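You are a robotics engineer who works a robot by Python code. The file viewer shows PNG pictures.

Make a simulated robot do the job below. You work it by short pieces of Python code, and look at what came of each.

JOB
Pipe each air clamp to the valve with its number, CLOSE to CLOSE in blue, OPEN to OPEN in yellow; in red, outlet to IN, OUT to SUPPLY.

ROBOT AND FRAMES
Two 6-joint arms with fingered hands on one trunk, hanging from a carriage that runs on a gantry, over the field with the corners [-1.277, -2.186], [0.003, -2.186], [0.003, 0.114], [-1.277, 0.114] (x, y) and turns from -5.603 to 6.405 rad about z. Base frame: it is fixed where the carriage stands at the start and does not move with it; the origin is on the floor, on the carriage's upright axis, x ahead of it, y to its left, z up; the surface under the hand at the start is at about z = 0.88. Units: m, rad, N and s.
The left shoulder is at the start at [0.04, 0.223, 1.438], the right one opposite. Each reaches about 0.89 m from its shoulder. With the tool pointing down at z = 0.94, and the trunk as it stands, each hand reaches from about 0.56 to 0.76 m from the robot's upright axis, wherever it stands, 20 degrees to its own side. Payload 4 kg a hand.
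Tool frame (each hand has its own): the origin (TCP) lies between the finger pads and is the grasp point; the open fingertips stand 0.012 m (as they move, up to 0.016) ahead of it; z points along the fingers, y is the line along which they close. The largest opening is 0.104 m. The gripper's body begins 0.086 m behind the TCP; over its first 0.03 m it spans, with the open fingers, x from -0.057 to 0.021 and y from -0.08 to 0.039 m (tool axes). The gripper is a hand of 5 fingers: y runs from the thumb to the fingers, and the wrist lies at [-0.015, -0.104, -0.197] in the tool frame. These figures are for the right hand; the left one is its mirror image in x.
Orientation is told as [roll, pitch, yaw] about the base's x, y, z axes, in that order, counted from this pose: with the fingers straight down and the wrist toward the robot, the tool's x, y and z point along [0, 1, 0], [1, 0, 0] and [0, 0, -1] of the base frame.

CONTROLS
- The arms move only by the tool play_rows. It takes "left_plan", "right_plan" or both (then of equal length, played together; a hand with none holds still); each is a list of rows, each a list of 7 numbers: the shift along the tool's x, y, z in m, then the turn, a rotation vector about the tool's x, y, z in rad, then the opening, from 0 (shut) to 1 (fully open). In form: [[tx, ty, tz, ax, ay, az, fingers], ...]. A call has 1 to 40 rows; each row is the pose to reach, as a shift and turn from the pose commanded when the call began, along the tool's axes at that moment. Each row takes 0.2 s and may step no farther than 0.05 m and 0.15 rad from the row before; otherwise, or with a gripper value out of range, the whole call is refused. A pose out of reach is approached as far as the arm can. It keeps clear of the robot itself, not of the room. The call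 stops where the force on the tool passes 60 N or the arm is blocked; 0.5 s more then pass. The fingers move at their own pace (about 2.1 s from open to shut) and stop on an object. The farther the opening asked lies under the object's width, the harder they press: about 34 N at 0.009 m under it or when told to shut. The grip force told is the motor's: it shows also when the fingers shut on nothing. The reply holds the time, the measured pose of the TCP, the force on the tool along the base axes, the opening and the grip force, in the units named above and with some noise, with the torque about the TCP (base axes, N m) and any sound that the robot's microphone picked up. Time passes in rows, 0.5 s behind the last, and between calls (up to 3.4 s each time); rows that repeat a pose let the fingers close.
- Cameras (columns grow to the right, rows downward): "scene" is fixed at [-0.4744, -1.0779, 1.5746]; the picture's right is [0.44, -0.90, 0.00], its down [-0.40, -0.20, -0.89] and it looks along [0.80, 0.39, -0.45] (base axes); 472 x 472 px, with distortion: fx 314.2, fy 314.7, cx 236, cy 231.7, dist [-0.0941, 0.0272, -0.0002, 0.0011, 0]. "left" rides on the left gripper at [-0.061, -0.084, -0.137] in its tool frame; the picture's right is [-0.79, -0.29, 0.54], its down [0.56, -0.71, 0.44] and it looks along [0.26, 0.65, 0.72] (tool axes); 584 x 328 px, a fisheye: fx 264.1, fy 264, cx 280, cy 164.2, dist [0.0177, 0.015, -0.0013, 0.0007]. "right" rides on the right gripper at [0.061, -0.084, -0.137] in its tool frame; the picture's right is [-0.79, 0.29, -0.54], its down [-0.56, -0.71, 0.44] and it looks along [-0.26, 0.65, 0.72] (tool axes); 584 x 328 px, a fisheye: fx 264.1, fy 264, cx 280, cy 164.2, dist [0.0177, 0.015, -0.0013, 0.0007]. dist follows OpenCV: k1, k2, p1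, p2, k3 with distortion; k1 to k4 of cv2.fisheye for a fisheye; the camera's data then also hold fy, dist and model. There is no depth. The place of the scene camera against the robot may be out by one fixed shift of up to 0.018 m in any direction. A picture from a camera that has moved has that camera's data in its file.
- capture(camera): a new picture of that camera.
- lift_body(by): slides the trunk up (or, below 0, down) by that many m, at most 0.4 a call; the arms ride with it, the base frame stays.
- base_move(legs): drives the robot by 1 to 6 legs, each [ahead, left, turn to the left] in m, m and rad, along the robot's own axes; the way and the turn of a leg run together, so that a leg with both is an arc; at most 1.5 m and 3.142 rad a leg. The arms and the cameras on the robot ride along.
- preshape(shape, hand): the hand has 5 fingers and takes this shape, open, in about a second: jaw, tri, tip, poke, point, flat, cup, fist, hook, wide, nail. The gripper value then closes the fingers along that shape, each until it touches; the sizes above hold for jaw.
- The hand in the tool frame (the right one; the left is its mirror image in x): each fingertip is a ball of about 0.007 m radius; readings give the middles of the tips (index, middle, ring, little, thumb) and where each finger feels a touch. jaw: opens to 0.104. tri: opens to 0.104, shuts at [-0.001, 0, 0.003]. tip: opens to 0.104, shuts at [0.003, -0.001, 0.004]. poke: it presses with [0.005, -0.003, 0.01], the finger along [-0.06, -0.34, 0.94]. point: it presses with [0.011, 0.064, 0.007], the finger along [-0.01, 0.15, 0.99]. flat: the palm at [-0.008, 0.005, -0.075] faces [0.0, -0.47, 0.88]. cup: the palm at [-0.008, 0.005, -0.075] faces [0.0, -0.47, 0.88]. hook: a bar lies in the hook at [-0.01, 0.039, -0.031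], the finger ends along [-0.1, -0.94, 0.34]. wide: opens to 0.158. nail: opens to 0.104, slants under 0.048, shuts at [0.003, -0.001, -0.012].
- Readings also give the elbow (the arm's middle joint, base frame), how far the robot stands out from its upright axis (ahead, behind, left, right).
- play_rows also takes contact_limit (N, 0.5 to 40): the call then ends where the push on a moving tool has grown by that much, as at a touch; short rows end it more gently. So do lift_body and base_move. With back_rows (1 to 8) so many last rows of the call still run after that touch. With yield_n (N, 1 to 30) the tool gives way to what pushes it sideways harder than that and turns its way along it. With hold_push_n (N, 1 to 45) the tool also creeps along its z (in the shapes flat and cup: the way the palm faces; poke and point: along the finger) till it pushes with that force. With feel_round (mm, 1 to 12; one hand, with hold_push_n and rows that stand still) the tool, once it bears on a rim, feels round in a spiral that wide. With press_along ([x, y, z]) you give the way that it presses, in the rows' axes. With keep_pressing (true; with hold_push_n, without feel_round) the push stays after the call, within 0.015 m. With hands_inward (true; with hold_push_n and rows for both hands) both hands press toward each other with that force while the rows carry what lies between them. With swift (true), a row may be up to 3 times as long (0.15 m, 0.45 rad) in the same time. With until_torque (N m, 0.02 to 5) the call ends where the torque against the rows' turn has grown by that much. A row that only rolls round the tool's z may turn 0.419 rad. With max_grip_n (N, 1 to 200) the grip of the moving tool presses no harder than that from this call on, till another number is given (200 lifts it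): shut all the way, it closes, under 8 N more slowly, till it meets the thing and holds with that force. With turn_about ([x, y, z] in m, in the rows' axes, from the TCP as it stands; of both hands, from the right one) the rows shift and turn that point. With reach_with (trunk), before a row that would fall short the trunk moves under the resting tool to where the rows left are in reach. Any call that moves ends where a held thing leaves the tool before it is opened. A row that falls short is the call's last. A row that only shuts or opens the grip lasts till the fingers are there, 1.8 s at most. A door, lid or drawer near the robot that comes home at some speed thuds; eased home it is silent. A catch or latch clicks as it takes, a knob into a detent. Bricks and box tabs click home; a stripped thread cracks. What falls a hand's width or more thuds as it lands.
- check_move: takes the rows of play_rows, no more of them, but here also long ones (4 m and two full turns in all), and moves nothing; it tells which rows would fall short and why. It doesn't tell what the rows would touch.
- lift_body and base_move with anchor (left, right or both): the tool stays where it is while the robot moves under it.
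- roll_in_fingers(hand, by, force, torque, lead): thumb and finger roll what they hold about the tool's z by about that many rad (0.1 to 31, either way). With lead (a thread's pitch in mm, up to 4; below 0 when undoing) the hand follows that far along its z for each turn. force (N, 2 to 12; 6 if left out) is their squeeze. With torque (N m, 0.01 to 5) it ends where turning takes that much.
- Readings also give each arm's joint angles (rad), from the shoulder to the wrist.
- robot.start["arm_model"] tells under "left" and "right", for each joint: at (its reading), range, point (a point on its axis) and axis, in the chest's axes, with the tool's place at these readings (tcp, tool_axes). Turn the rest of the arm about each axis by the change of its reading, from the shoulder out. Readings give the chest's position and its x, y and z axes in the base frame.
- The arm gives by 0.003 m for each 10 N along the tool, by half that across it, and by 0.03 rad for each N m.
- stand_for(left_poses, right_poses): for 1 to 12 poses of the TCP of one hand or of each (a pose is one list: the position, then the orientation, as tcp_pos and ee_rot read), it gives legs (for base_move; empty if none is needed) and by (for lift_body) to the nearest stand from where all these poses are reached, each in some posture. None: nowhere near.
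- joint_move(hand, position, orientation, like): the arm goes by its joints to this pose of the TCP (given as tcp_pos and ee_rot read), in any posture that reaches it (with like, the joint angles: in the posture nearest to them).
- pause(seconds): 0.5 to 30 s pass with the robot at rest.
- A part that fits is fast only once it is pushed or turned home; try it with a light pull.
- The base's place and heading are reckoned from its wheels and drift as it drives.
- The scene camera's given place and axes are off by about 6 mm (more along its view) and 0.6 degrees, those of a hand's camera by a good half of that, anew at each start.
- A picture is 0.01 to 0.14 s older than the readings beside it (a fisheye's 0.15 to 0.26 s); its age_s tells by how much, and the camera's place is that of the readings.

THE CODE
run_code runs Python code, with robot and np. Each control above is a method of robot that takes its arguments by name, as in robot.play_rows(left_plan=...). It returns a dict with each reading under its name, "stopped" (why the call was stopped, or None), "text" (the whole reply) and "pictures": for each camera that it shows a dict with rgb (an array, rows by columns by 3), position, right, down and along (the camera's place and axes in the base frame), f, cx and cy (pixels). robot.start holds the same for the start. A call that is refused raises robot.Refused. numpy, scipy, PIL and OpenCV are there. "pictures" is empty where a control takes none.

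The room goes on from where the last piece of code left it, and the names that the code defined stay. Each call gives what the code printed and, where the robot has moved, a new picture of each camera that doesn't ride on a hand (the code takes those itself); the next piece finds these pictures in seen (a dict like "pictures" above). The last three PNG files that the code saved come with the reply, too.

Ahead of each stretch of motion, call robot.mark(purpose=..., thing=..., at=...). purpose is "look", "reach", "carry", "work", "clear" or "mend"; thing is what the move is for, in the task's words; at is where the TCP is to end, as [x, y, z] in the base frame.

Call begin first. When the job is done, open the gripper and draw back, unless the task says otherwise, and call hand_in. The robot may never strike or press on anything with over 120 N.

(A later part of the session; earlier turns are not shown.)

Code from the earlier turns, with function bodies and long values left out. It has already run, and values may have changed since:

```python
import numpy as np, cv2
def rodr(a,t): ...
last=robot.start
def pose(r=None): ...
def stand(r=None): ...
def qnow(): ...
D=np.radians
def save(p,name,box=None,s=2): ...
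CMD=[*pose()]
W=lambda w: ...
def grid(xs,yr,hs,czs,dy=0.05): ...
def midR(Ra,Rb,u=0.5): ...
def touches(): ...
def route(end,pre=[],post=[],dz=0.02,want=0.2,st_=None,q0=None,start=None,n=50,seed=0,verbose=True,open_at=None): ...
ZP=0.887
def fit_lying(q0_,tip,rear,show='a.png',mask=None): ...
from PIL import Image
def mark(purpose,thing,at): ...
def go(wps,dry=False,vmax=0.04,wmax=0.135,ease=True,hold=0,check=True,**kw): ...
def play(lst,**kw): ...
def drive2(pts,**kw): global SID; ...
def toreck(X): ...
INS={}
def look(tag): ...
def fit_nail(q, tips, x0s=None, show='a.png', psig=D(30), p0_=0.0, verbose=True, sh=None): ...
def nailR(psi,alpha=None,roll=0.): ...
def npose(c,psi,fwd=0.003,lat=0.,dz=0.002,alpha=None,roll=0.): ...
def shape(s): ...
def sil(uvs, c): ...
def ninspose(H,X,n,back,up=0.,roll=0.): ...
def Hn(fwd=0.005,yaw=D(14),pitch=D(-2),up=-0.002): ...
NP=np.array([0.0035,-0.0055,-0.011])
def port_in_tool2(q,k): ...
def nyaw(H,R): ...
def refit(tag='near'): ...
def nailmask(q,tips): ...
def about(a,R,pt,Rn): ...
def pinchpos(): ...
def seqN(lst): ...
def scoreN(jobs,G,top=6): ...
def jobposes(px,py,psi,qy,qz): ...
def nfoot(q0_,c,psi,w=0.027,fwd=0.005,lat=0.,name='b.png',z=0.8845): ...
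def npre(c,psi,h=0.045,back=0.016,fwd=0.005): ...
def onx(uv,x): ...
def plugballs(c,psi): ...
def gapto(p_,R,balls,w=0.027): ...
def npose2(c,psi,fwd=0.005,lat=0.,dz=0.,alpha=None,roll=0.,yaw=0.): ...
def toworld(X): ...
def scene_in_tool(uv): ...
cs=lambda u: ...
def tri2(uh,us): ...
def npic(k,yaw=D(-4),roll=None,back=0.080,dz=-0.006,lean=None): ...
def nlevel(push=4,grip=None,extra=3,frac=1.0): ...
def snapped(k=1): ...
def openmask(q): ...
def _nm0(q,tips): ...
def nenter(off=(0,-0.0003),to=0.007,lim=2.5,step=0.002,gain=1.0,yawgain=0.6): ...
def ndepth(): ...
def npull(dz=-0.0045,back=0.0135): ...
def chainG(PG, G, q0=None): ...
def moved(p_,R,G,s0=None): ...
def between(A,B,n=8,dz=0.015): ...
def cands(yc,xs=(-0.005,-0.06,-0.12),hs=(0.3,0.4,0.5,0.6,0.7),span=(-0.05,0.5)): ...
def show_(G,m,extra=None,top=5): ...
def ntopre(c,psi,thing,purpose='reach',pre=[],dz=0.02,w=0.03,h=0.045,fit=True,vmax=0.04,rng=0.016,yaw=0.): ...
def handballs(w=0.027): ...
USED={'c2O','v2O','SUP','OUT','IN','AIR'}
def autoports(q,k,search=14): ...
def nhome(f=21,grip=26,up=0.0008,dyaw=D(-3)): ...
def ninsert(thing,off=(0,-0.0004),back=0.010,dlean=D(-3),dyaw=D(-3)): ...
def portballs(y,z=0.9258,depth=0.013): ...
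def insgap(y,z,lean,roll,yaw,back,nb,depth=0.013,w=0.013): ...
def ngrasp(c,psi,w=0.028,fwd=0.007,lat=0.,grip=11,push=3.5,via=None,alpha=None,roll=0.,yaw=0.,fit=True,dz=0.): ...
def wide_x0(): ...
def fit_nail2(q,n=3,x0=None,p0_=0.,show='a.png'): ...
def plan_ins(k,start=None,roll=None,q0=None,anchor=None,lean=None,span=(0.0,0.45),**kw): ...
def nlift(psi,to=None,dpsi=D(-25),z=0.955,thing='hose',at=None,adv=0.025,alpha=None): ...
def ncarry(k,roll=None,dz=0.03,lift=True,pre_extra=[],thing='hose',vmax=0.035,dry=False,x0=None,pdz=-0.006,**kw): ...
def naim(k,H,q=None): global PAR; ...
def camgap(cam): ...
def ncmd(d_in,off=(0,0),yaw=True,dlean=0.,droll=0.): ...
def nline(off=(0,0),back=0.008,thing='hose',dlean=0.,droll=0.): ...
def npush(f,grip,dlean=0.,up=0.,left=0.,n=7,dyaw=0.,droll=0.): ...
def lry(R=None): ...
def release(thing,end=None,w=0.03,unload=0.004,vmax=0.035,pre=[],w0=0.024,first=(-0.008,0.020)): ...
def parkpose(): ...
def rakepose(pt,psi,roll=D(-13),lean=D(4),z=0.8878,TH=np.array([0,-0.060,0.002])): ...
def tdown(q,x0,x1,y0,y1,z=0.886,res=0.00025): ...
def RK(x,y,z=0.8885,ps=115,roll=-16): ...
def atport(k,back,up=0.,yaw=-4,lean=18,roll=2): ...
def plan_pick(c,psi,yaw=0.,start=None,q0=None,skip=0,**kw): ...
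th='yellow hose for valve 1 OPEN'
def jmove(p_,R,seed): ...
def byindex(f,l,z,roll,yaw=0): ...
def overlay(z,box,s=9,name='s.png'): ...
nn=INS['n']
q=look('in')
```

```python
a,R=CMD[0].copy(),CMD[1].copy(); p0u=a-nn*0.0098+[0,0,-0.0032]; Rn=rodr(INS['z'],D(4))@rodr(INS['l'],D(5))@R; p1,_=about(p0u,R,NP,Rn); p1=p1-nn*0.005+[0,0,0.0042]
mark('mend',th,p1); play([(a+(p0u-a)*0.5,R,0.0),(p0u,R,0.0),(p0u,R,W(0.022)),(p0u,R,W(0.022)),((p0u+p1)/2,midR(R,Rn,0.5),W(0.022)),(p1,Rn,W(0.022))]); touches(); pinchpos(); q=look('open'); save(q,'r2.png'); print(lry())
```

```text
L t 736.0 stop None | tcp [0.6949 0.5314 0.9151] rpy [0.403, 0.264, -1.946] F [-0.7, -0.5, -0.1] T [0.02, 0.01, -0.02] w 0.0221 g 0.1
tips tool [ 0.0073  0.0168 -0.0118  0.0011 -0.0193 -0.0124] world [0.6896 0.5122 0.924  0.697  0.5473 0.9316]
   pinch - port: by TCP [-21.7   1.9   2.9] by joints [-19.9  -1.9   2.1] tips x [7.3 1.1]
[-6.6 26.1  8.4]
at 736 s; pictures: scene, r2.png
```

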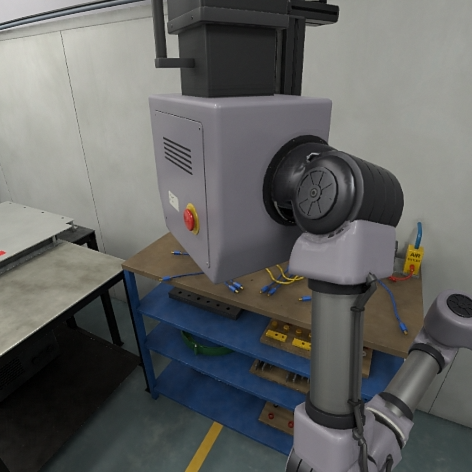

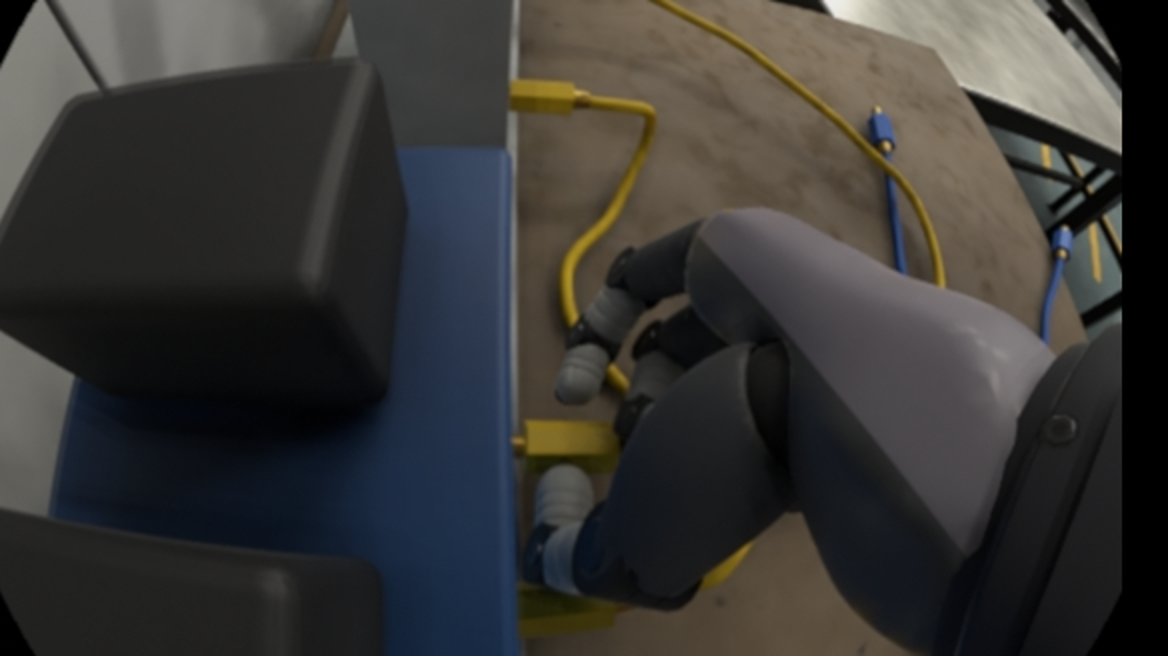

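```python
a,R=CMD[0].copy(),CMD[1].copy(); p1=a-nn*0.0062+[0,0,-0.002]+INS['l']*0.001
play([(p1,R,W(0.022))]*2); a=CMD[0].copy(); play([(a,R,0.0)]*5,max_grip_n=16,yield_n=1); touches(); pinchpos()
INS['H']=dict(x=np.array([0.006,0,0,0,0,0])); mark('work',th,pose()[0]+[0.007,0,0])
npush(21,26,dlean=D(2),dyaw=D(-7),up=0.0005,n=9); ndepth(); touches(); print(lry(),snapped()); q=look('in'); save(q,'r2.png')
```

```text
L t 737.4 stop None | tcp [0.6893 0.5319 0.9138] rpy [0.401, 0.264, -1.946] F [-0.2, 0.5, -0.3] T [0.03, -0.02, -0.0] w 0.0224 g 0.0
L t 739.2 stop None | tcp [0.6891 0.5321 0.9138] rpy [0.401, 0.264, -1.946] F [0.3, 0.2, 0.8] T [-0.01, 0.02, 0.05] w 0.0085 g 7.6
    right_mean force : [0.74, 0.03, 0.32]
tips tool [ 0.0063  0.0091 -0.0114 -0.0007 -0.0163 -0.0132] world [0.6859 0.5203 0.9239 0.6883 0.546  0.9295]
  touch 0 [0.0054, 0.0054, -0.0086] rel [-0.0009 -0.0037  0.0028] world [0.6877 0.5242 0.9221]
  touch 4 [0.0028, -0.0093, -0.0121] rel [0.0035 0.007  0.0011] world [0.6892 0.5383 0.928 ]
   pinch - port: by TCP [-27.8   5.3   1.9] by joints [-26.9   1.7   0. ] tips x [ 6.3 -0.7]
L t 741.2 stop None | tcp [0.6977 0.5312 0.9115] rpy [0.427, 0.269, -2.066] F [-17.8, 2.6, 4.0] T [0.02, -0.14, -0.03] w 0.0072 g 26.3
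    right_mean force : [-15.67, 2.86, 3.66]
   pinch - port: by TCP [-22.1   4.6  -0.7] by joints [-17.    1.1   0.3] tips x [ 7.5 -6. ]
   depth ~12.7 mm at 17.8 N
tips tool [ 0.0075  0.008  -0.0127 -0.006  -0.0123 -0.0142] world [0.6936 0.5202 0.9235 0.692  0.5446 0.9248]
  touch 0 [0.0062, 0.005, -0.0097] rel [-0.0013 -0.003   0.003 ] world [0.6954 0.5235 0.9212]
  touch 4 [-0.0024, -0.008, -0.0108] rel [0.0036 0.0043 0.0034] world [0.6944 0.5391 0.9221]
[-13.7  27.5   8.4] False
at 741 s; pictures: scene, r2.png
```

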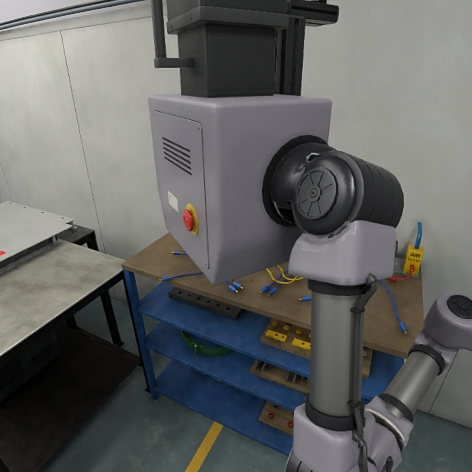

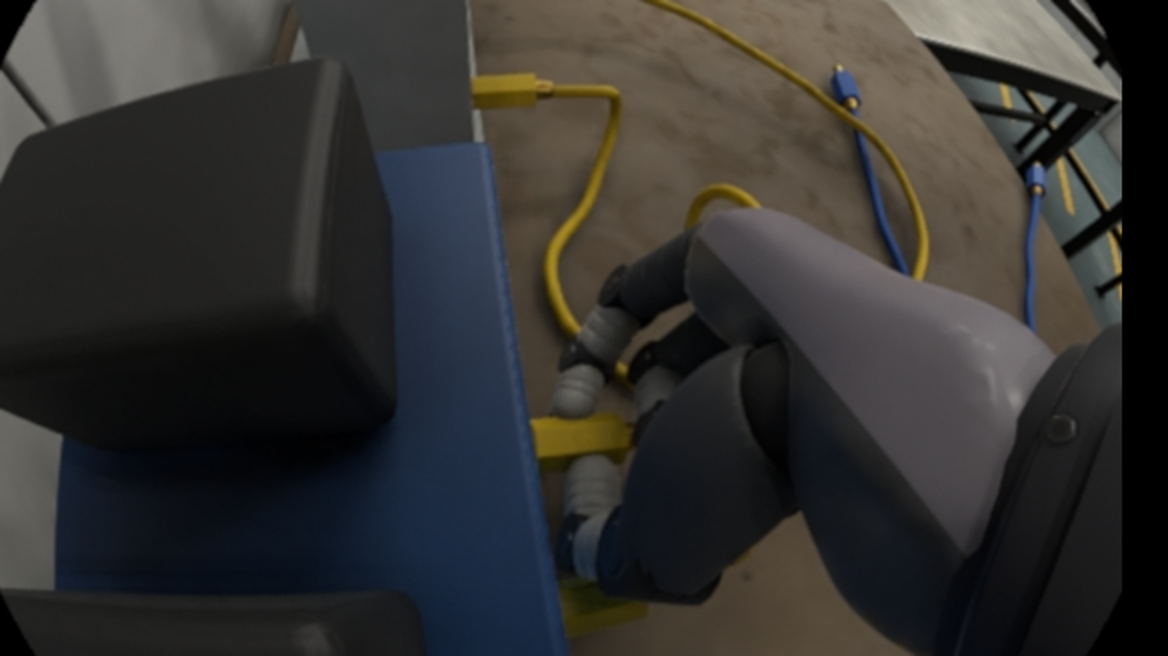

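```python
npush(22,28,up=0.0035,left=0.002,n=7); ndepth(); touches(); print(lry(),snapped()); q=look('in'); save(q,'s.png',(245,175,345,325),6)
```

```text
L t 742.8 stop None | tcp [0.6989 0.5312 0.912 ] rpy [0.423, 0.266, -2.07] F [-21.7, -0.9, -0.3] T [-0.0, -0.13, -0.06] w 0.0056 g 28.0
    right_mean force : [-20.01, -0.23, -0.42]
   pinch - port: by TCP [-22.1   3.7  -0.9] by joints [-14.9   1.1   1.3] tips x [ 7.5 -7.4]
   depth ~14.0 mm at 21.7 N
tips tool [ 0.0075  0.0083 -0.0121 -0.0074 -0.0096 -0.0147] world [0.6949 0.52   0.9234 0.6908 0.5431 0.9245]
  touch 0 [0.0054, 0.0049, -0.0102] rel [-0.0021 -0.0034  0.0019] world [0.6958 0.524  0.9218]
  touch 4 [-0.0034, -0.0055, -0.0116] rel [0.004  0.0041 0.0031] world [0.6934 0.5375 0.9223]
[-13.9  27.3   8.3] False
at 743 s; pictures: scene, s.png
```

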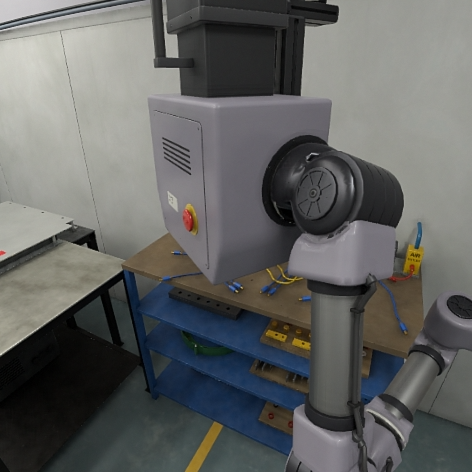

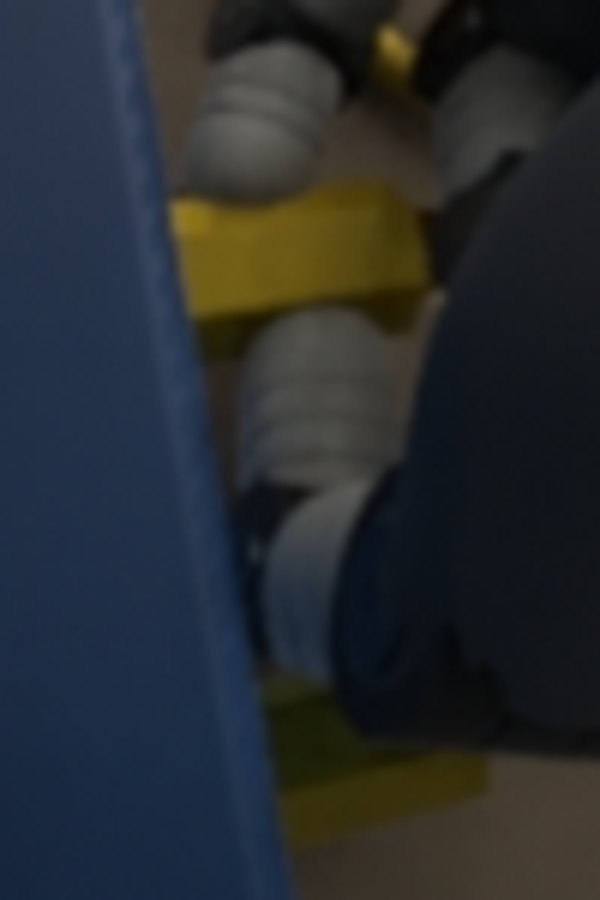

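```python
npush(21,28,dlean=D(-6),up=0.0012,n=7); ndepth(); touches(); print(lry(),snapped())
```

```text
L t 744.4 stop None | tcp [0.7036 0.5305 0.9142] rpy [0.334, 0.216, -2.092] F [-19.8, -0.4, 2.0] T [0.03, -0.19, -0.09] w 0.0039 g 27.7
    right_mean force : [-18.21, -0.97, 1.33]
    heard : snap
   pinch - port: by TCP [-16.4   3.1   0.9] by joints [-10.8   0.6   2.1] tips x [ 7.1 -8. ]
   depth ~18.5 mm at 19.8 N
tips tool [ 0.0071  0.0091 -0.01   -0.008  -0.0099 -0.0152] world [0.7009 0.5189 0.9238 0.6963 0.5429 0.9278]
  touch 0 [0.0049, 0.006, -0.0091] rel [-0.0022 -0.0031  0.0009] world [0.701  0.5227 0.9229]
  touch 4 [-0.0046, -0.0058, -0.0117] rel [0.0034 0.0041 0.0035] world [0.6983 0.5377 0.9248]
[-14.7  21.7   6.8] True
at 744 s; pictures: scene
```

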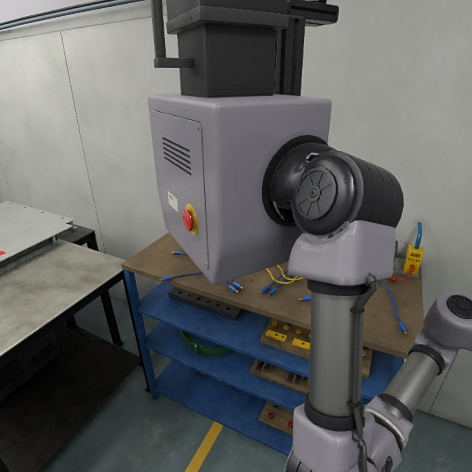

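```python
npull(dz=-0.0045,back=0.015); print(np.array(last['right_ft_force'])@INS['n']); ndepth(); touches()
```

```text
L t 745.5 stop None | tcp [0.7015 0.5313 0.9153] rpy [0.348, 0.224, -2.08] F [6.1, -3.0, 0.2] T [0.02, 0.06, -0.04] w 0.0029 g 28.3
    right_mean force : [6.4, -3.44, 0.2]
   pinch - port: by TCP [-17.4   4.1   2. ] by joints [-17.4   1.9  -0.3] tips x [ 7.1 -6.3]
6.0979473019698585
   depth ~17.0 mm at -6.1 N
tips tool [ 0.0071  0.0084 -0.0105 -0.0063 -0.0108 -0.0139] world [0.6989 0.5203 0.9254 0.6961 0.5436 0.9283]
  touch 0 [0.0048, 0.0053, -0.0092] rel [-0.0023 -0.0031  0.0013] world [0.6991 0.5241 0.9242]
  touch 4 [-0.003, -0.0065, -0.0113] rel [0.0033 0.0043 0.0026] world [0.6977 0.5382 0.9261]
at 746 s; pictures: scene
```

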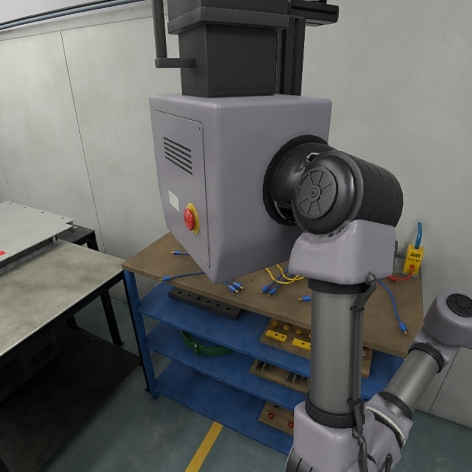

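```python
USED.add('v1O')
q=release('yellow hose, valve 1 OPEN',(np.array([0.55,0.60,0.975]),nailR(D(55),D(12),0),W(0.03)),unload=0.004,w0=0.021,vmax=0.04); print(qnow())
G=np.vstack([stand()[None],grid((-0.008,-0.06,-0.12),(0.66,0.92),(0.3,0.4,0.5,0.6),(1.438,),0.035)])
A=moved(*CMD,G); T_=lambda x:(np.tile(x[0],(len(G),1)),np.tile(x[1],(len(G),1,1))); r0=RK(0.35,-0.615,0.935,ps=125,roll=-6)
m,Q=chainG([A]+between(A,r0[:2])+[T_(RK(0.365,-0.625,ps=125)),T_(RK(0.41,-0.66,ps=125)),T_(npose2(toreck([0.405,-0.685,ZP]),D(130)))],G); g=show_(G,m.min(0))
```

```text
rows 14 max err 0.0000 min margin 0.28 max dq 0.16 end q [-0.43  0.64  2.04 -0.04 -1.48  1.87]
L t 749.5 stop None | tcp [0.5595 0.6002 0.9784] rpy [0.211, 0.059, -0.876] F [0.1, 0.5, 0.1] T [0.01, -0.01, -0.04] w 0.0331 g 0.0
[-0.414  0.674  2.016 -0.009 -1.457  1.876]
   [-0.008  0.8    0.5    1.438] q 0.32 sc 0.30
   [-0.008  0.835  0.4    1.438] q 0.34 sc 0.29
   [-0.06   0.8    0.5    1.438] q 0.39 sc 0.29
   [-0.008  0.8    0.4    1.438] q 0.32 sc 0.29
   [-0.06   0.73   0.6    1.438] q 0.37 sc 0.29
   here -0.04
at 750 s; pictures: scene, r2.png
```

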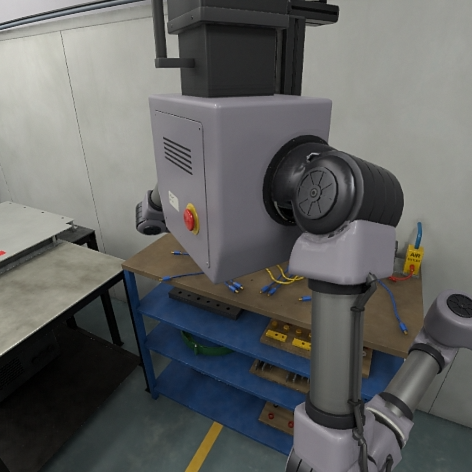

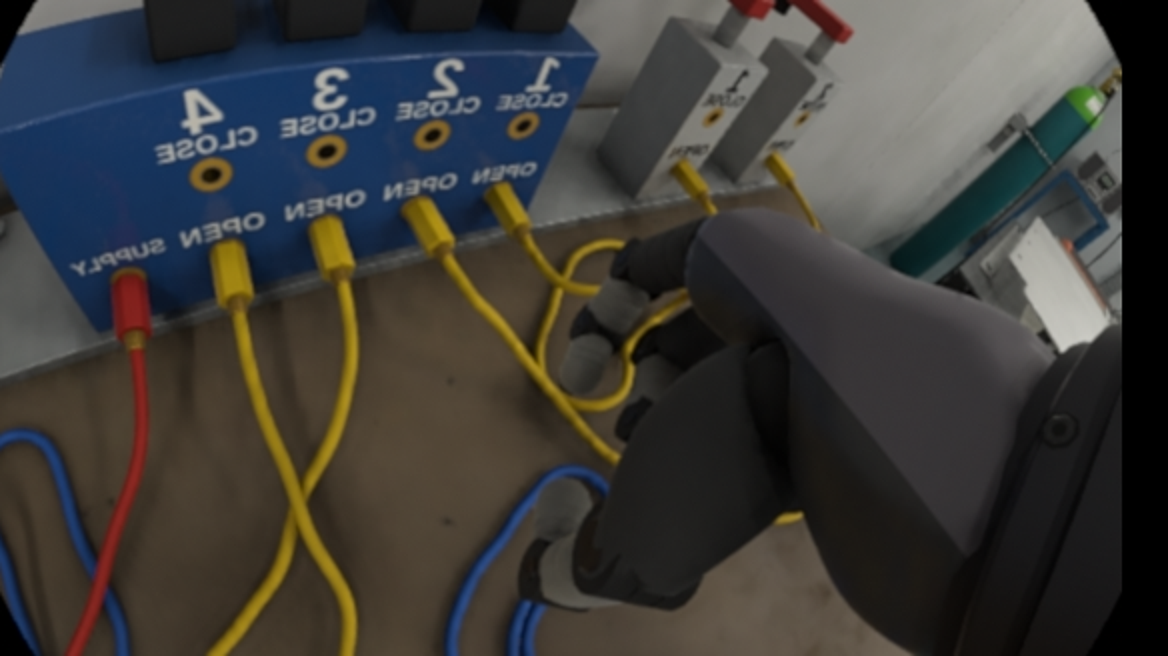

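```python
th='blue hose for clamp 1 CLOSE'
mark('reach',th,RK(0.365,-0.625,ps=125)[0]); drive2([(-0.05,0.79,0.5)])
e=RK(0.338,-0.612,0.935,ps=125,roll=-5); wps=route(e,dz=0.0); go(wps,hold=2,wmax=0.14)
q=look('cluster'); save(q,'r2.png'); Image.fromarray(tdown(q,0.28,0.58,-0.52,-0.82,res=0.0003)).save('t.png')
```

```text
L t 750.7 stop None | tcp [0.4909 0.5102 0.9791] rpy [0.212, 0.06, -0.973] F [0.2, -0.9, 0.0] T [-0.0, 0.05, -0.01] w 0.0331 g 0.1
stand [-0.0503  0.7899  0.499   1.4375]
route [-0.    0.01  0.17  0.01 -0.01  0.03] q min 0.36 len 0.16 rows 15 clear 0.196
rows 15 max err 0.0000 min margin 0.36 max dq 0.18 end q [-0.63  0.43  2.16  0.08 -0.81  0.54]
L t 755.0 stop None | tcp [0.3976 0.6319 0.9388] rpy [0.089, -0.064, 0.33] F [0.2, -0.6, -0.1] T [0.04, 0.0, -0.01] w 0.0963 g 0.0
    right_mean force : [-0.22, 0.18, -0.13]
at 756 s; pictures: scene, r2.png, t.png
```

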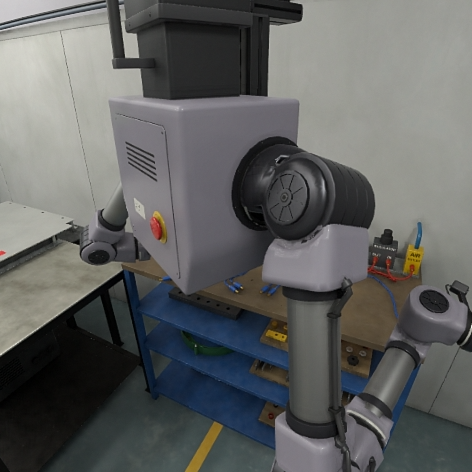

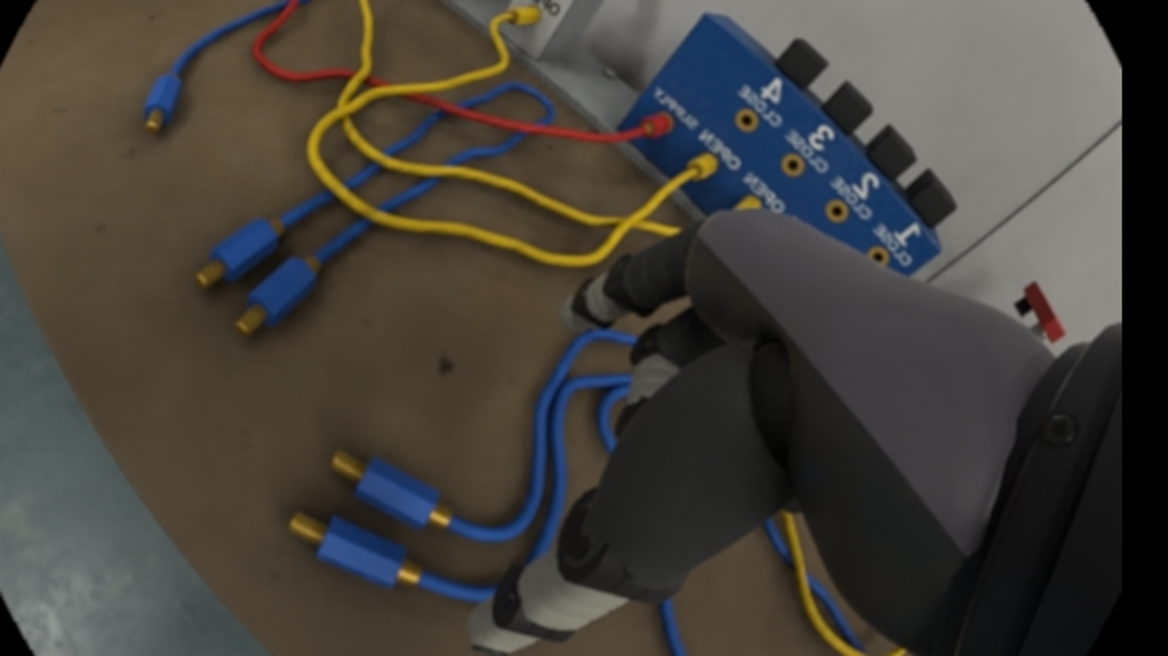

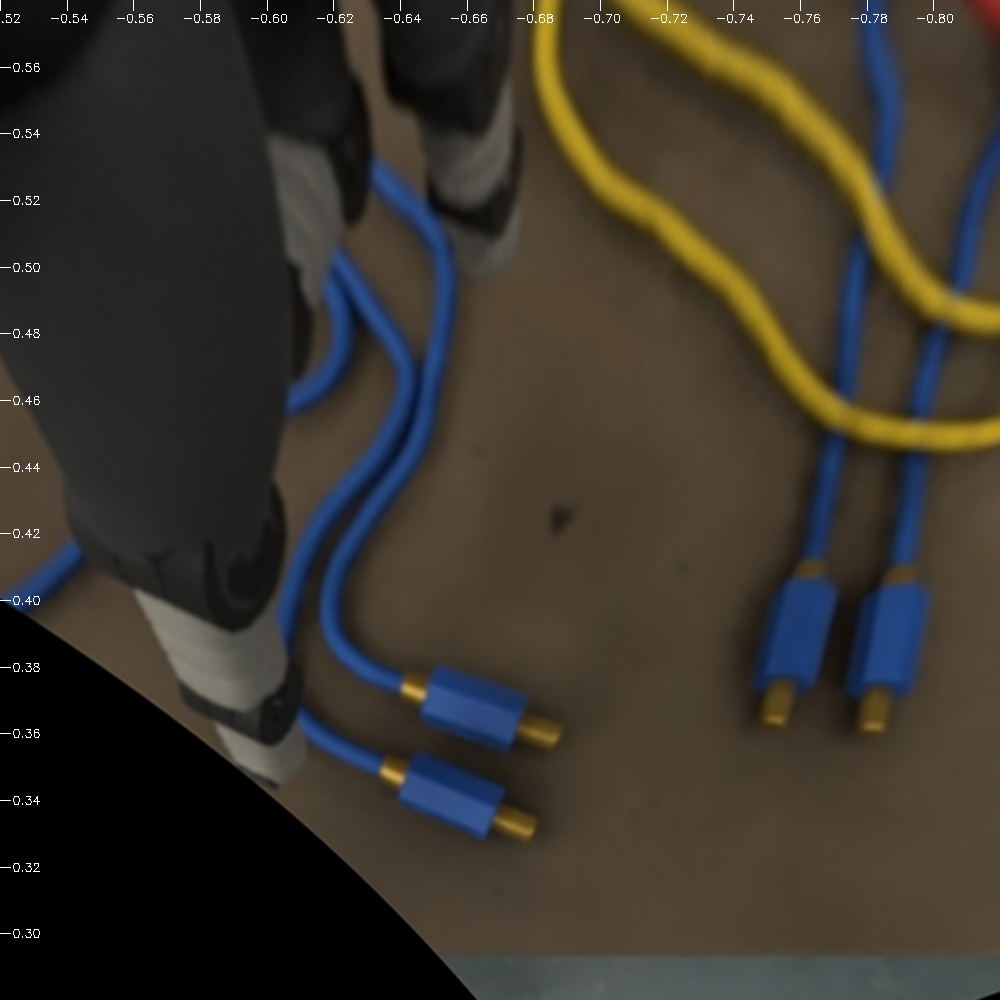

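```python
K_=dict(ps=125,roll=-15); mark('work',th,RK(0.408,-0.662,**K_)[0])
pg,Rg=npre(toreck([0.412,-0.684,ZP]),D(128),0.048)
go([RK(0.358,-0.626,0.91,**K_),RK(0.361,-0.629,0.8885,**K_),RK(0.378,-0.646,**K_),RK(0.408,-0.664,**K_),RK(0.403,-0.660,0.91,**K_),(pg,Rg,W(0.03))],vmax=0.02,hold=3)
q=look('pre'); save(q,'r2.png'); Image.fromarray(tdown(q,0.28,0.58,-0.52,-0.82,res=0.0003)).save('t.png')
```

```text
rows 16 max err 0.0000 min margin 0.38 max dq 0.17 end q [-0.4   0.4   2.05  0.33 -1.    0.36]
L t 760.0 stop None | tcp [0.4296 0.6675 0.9246] rpy [0.165, 0.045, 0.385] F [-0.1, 0.2, -0.3] T [0.01, 0.0, -0.02] w 0.0299 g 0.1
    right_mean force : [-0.01, 0.11, 0.08]
at 760 s; pictures: scene, r2.png, t.png
```

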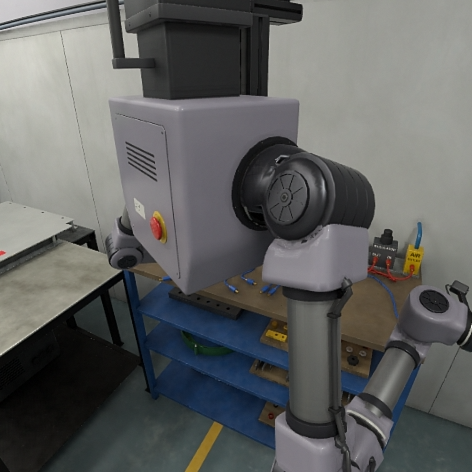

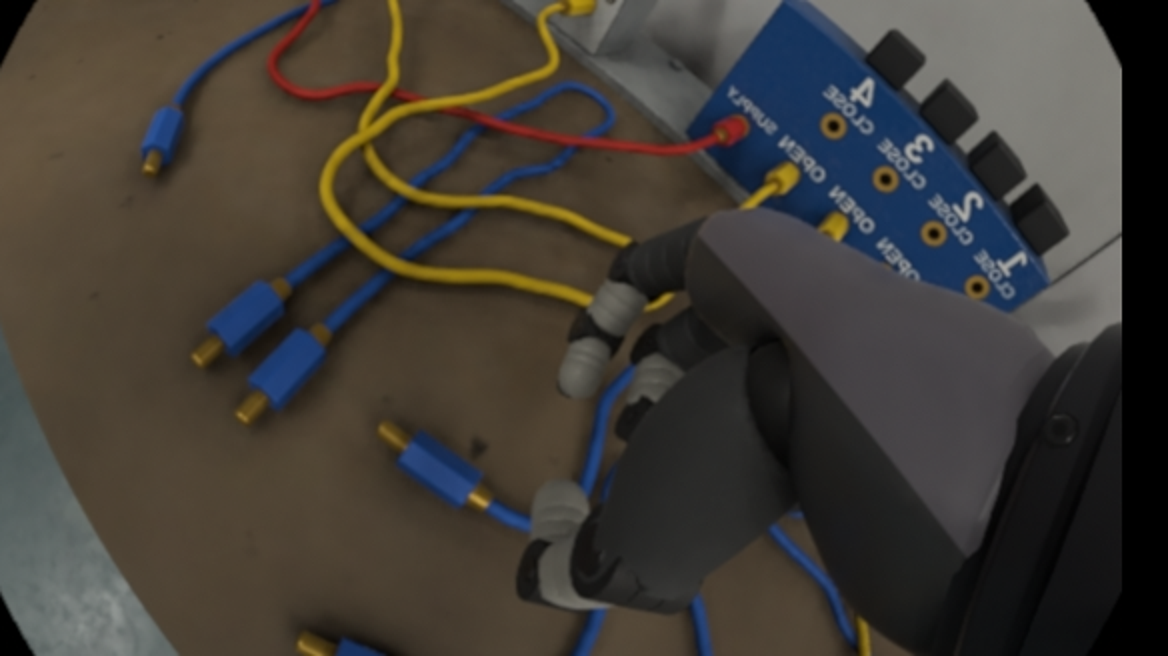

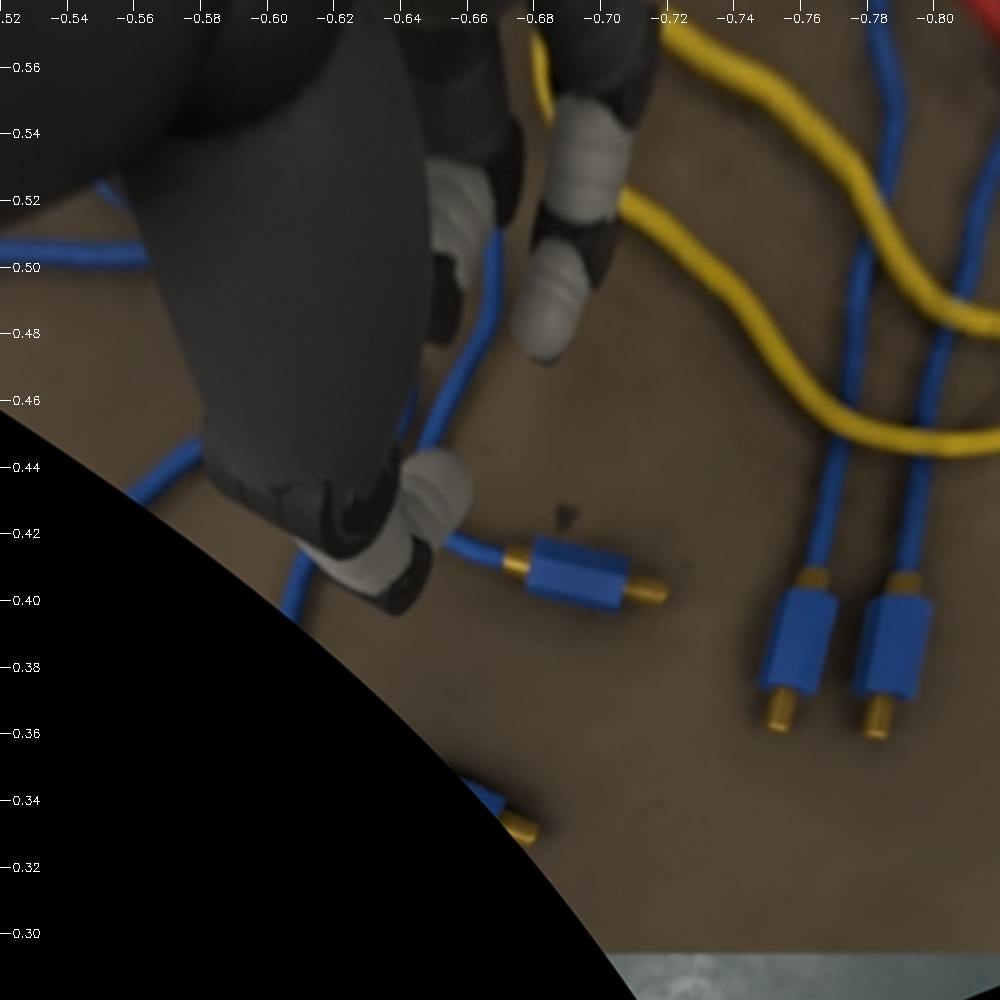

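```python
c,psi=fit_lying(q,(383/2,428/2),(478/2,491/2)); mark('reach',th,npose2(c,psi)[0])
q,H=ngrasp(c,psi,0.028,0.008,0.0,alpha=D(16),roll=D(-1),push=4.5,fit=False); H=fit_nail2(q,p0_=D(-16))
```

```text
lying [0.4073 0.6924] dz -0.2 psi,pitch,roll [103.1   0.3  29.6] rms 7.3
rows 7 max err 0.0000 min margin 0.46 max dq 0.10 end q [-0.41  0.15  1.9  -0.03 -0.86  0.75]
L t 761.9 stop None | tcp [0.4142 0.6842 0.8747] rpy [0.278, 0.057, -0.037] F [-0.6, 1.0, 2.3] T [-0.0, -0.03, -0.01] w 0.0275 g 0.2
tips tool [ 0.0078  0.0196 -0.011   0.0018 -0.0216 -0.0125] world [0.4346 0.6879 0.8863 0.3933 0.6833 0.8884]
  touch 0 [0.0027, 0.015, -0.0053] rel [-0.0051 -0.0046  0.0057] world [0.4295 0.6848 0.8797]
L t 763.8 stop None | tcp [0.414  0.6846 0.8742] rpy [0.278, 0.057, -0.037] F [-0.2, 1.1, 3.3] T [-0.01, 0.01, -0.02] w 0.0132 g 11.3
    right_mean force : [-0.45, 0.19, 3.6]
tips tool [ 0.007   0.0103 -0.0135 -0.0001 -0.016  -0.0149] world [0.4252 0.6872 0.8885 0.3987 0.681  0.8894]
  touch 0 [0.0063, 0.0071, -0.014] rel [-0.0007 -0.0032 -0.0005] world [0.422  0.6865 0.889 ]
  touch 4 [-0.0, -0.0099, -0.0114] rel [0.0001 0.0061 0.0035] world [0.4046 0.6818 0.8857]
in pinch fwd,lat,up [ 8.2 -1.1 -0.9] yaw,pitch,roll [ 15.4 -14.5  27.1] rms 6.3 tip [ 36.6 -10.8  -4.5]
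at 764 s; pictures: scene, r2.png, a.png
```

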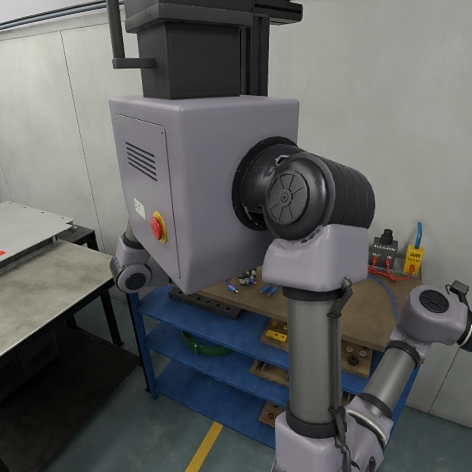

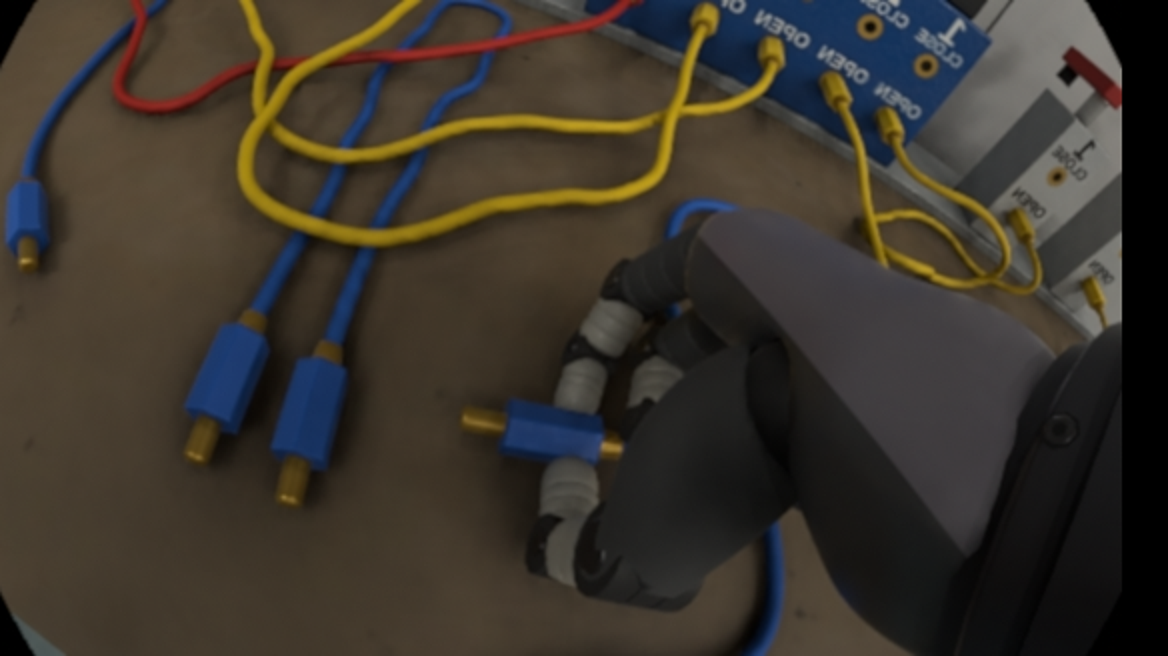

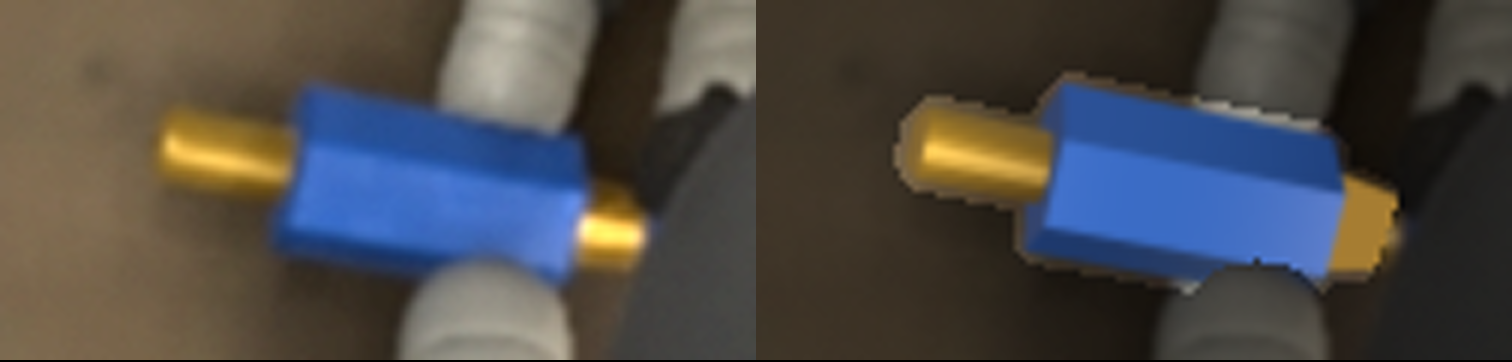

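```python
k='c1C'
nlift(psi,to=(0.45,0.62),dpsi=D(-35),z=0.955,thing=th,at=npic(k)[0],alpha=D(16))
q=look('lifted'); save(q,'r2.png'); H=fit_nail2(q,x0=H['x']); g=plan_ins(k,span=(0.0,0.45))
```

```text
rows 8 max err 0.0000 min margin 0.46 max dq 0.14 end q [-0.36  0.25  2.02 -0.26 -1.25  1.42]
L t 766.2 stop None | tcp [0.4544 0.6167 0.942 ] rpy [0.261, 0.072, -0.655] F [-0.1, 0.5, -0.1] T [0.01, 0.02, 0.01] w 0.0121 g 5.1
tips tool [ 0.0069  0.0111 -0.0114  0.0009 -0.0156 -0.0126] world [0.4662 0.6123 0.954  0.4413 0.6237 0.9555]
  touch 0 [0.0054, 0.0063, -0.0135] rel [-0.0015 -0.0048 -0.0021] world [0.4613 0.6136 0.9559]
  touch 4 [0.0018, -0.0099, -0.0108] rel [0.0009 0.0057 0.0018] world [0.4466 0.6214 0.9536]
in pinch fwd,lat,up [ 7.4 -0.6 -0.6] yaw,pitch,roll [18.2 -8.2 23. ] rms 4.2 tip [ 36.5 -12.3  -6.4]
   [-0.005   0.7611  0.5     1.438 ] q 0.31 sc 0.29
   [-0.005   0.7611  0.497   1.438 ] q 0.31 sc 0.29
   [-0.005   0.7261  0.497   1.438 ] q 0.29 sc 0.27
   [-0.005   0.7261  0.5     1.438 ] q 0.29 sc 0.27
   [-0.005   0.7611  0.6     1.438 ] q 0.36 sc 0.25
   here -0.13
   hand after drive [0.4994 0.5898 0.9431]
at 767 s; pictures: scene, r2.png, a.png
```

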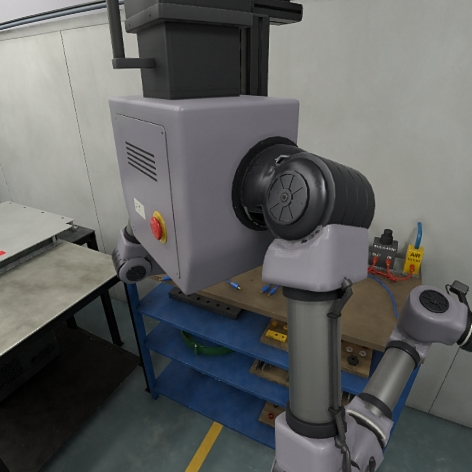

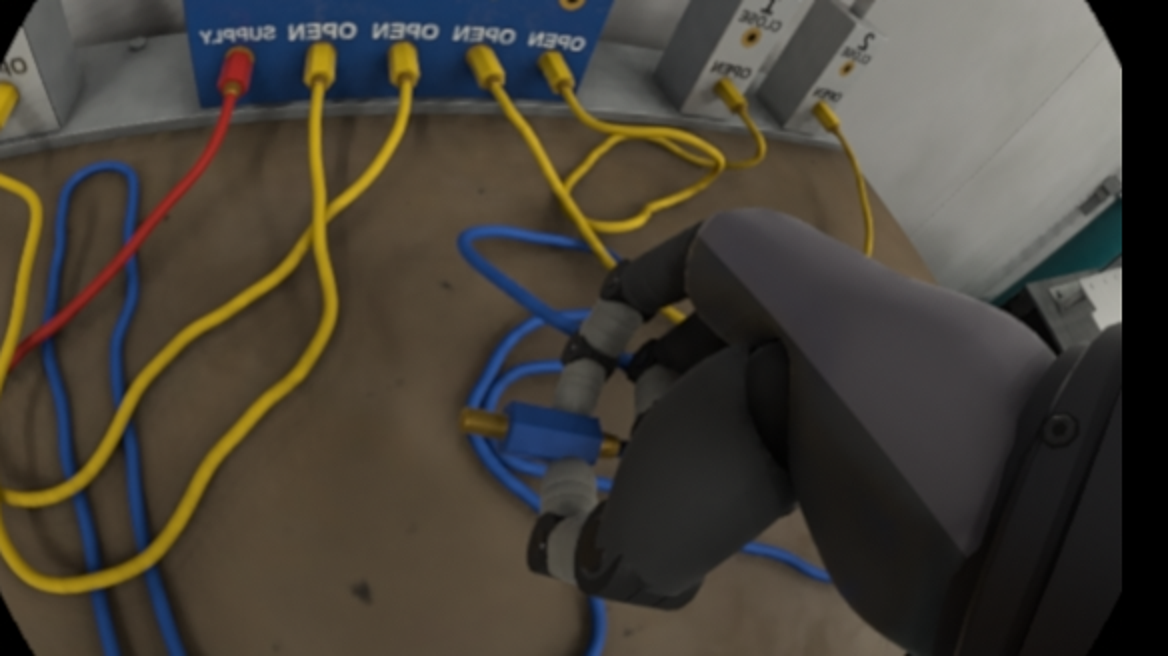

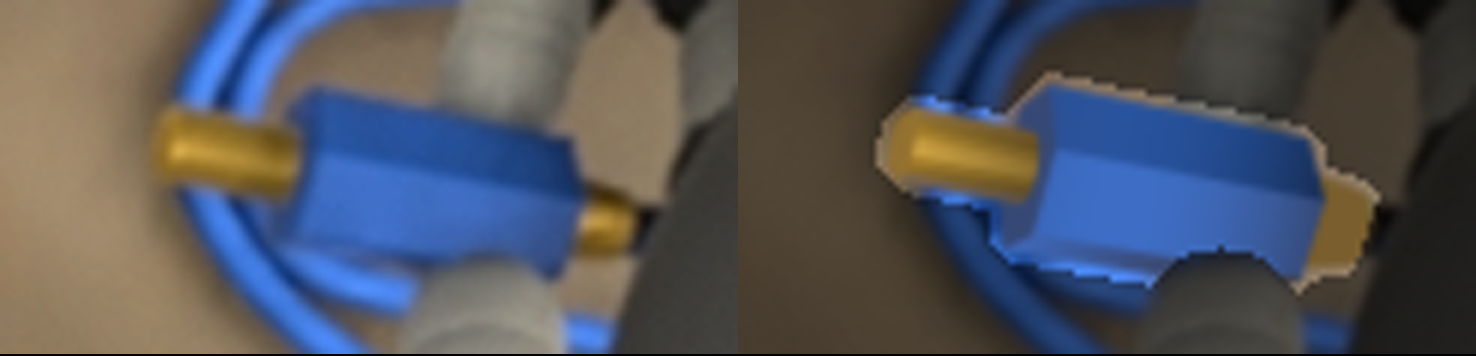

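```python
mark('carry',th,npic(k)[0]); drive2([(-0.008,0.73,0.55)]); assert last['right_width']>0.004
q,H=ncarry(k,lift=False,dz=0.012,thing=th,x0=H['x'],lean=D(17),vmax=0.032,pdz=-0.005)
q,H=naim(k,H,q)
```

```text
L t 768.2 stop None | tcp [0.505  0.5847 0.943 ] rpy [0.262, 0.072, -0.6] F [-0.8, 0.1, -0.1] T [0.02, -0.02, -0.0] w 0.0122 g 4.8
stand [-0.0155  0.7372  0.56    1.4381]
route [0. 0. 0. 0. 0. 0.] q min 0.31 len 0.25 rows 12 clear 0.042
rows 11 max err 0.0000 min margin 0.31 max dq 0.14 end q [ 0.03  0.7   1.41  0.16 -1.7   2.46]
L t 770.9 stop None | tcp [0.6301 0.3726 0.9563] rpy [0.271, 0.118, -1.905] F [-0.1, 0.3, 0.1] T [0.01, -0.03, 0.01] w 0.0108 g 5.3
    right_mean force : [0.26, 0.15, -0.23]
tips tool [ 0.0068  0.0105 -0.0121  0.0005 -0.0152 -0.0135] world [0.6293 0.3602 0.9684 0.6316 0.3864 0.9711]
  touch 0 [0.0059, 0.0065, -0.0132] rel [-0.0009 -0.004  -0.0011] world [0.6295 0.3642 0.9697]
  touch 4 [0.0016, -0.0101, -0.0117] rel [0.0011 0.0051 0.0018] world [0.6314 0.3813 0.9691]
in pinch fwd,lat,up [ 8.  -1.  -1.9] yaw,pitch,roll [ 16.3 -14.2  18.1] rms 4.2 tip [ 36.2 -10.8  -2.4]
   world dir [ 0.9971 -0.0611  0.0451]
   c1C [145.2 206.5] shift [0.7 2.5] score 6.8
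   c2C [190.6  56.2] shift [0.1 2.3] score 5.9
   tip - port (in, left, up) mm [-47.3  -6.8  -4.8]
   world yaw,pitch [-3.9  2.5] e [ 0.  -0.   0.9 -0.7 -0.1 -0. ] stand [0.1 0.  0.7]
at 771 s; pictures: scene, r2.png, a.png, b.png
```

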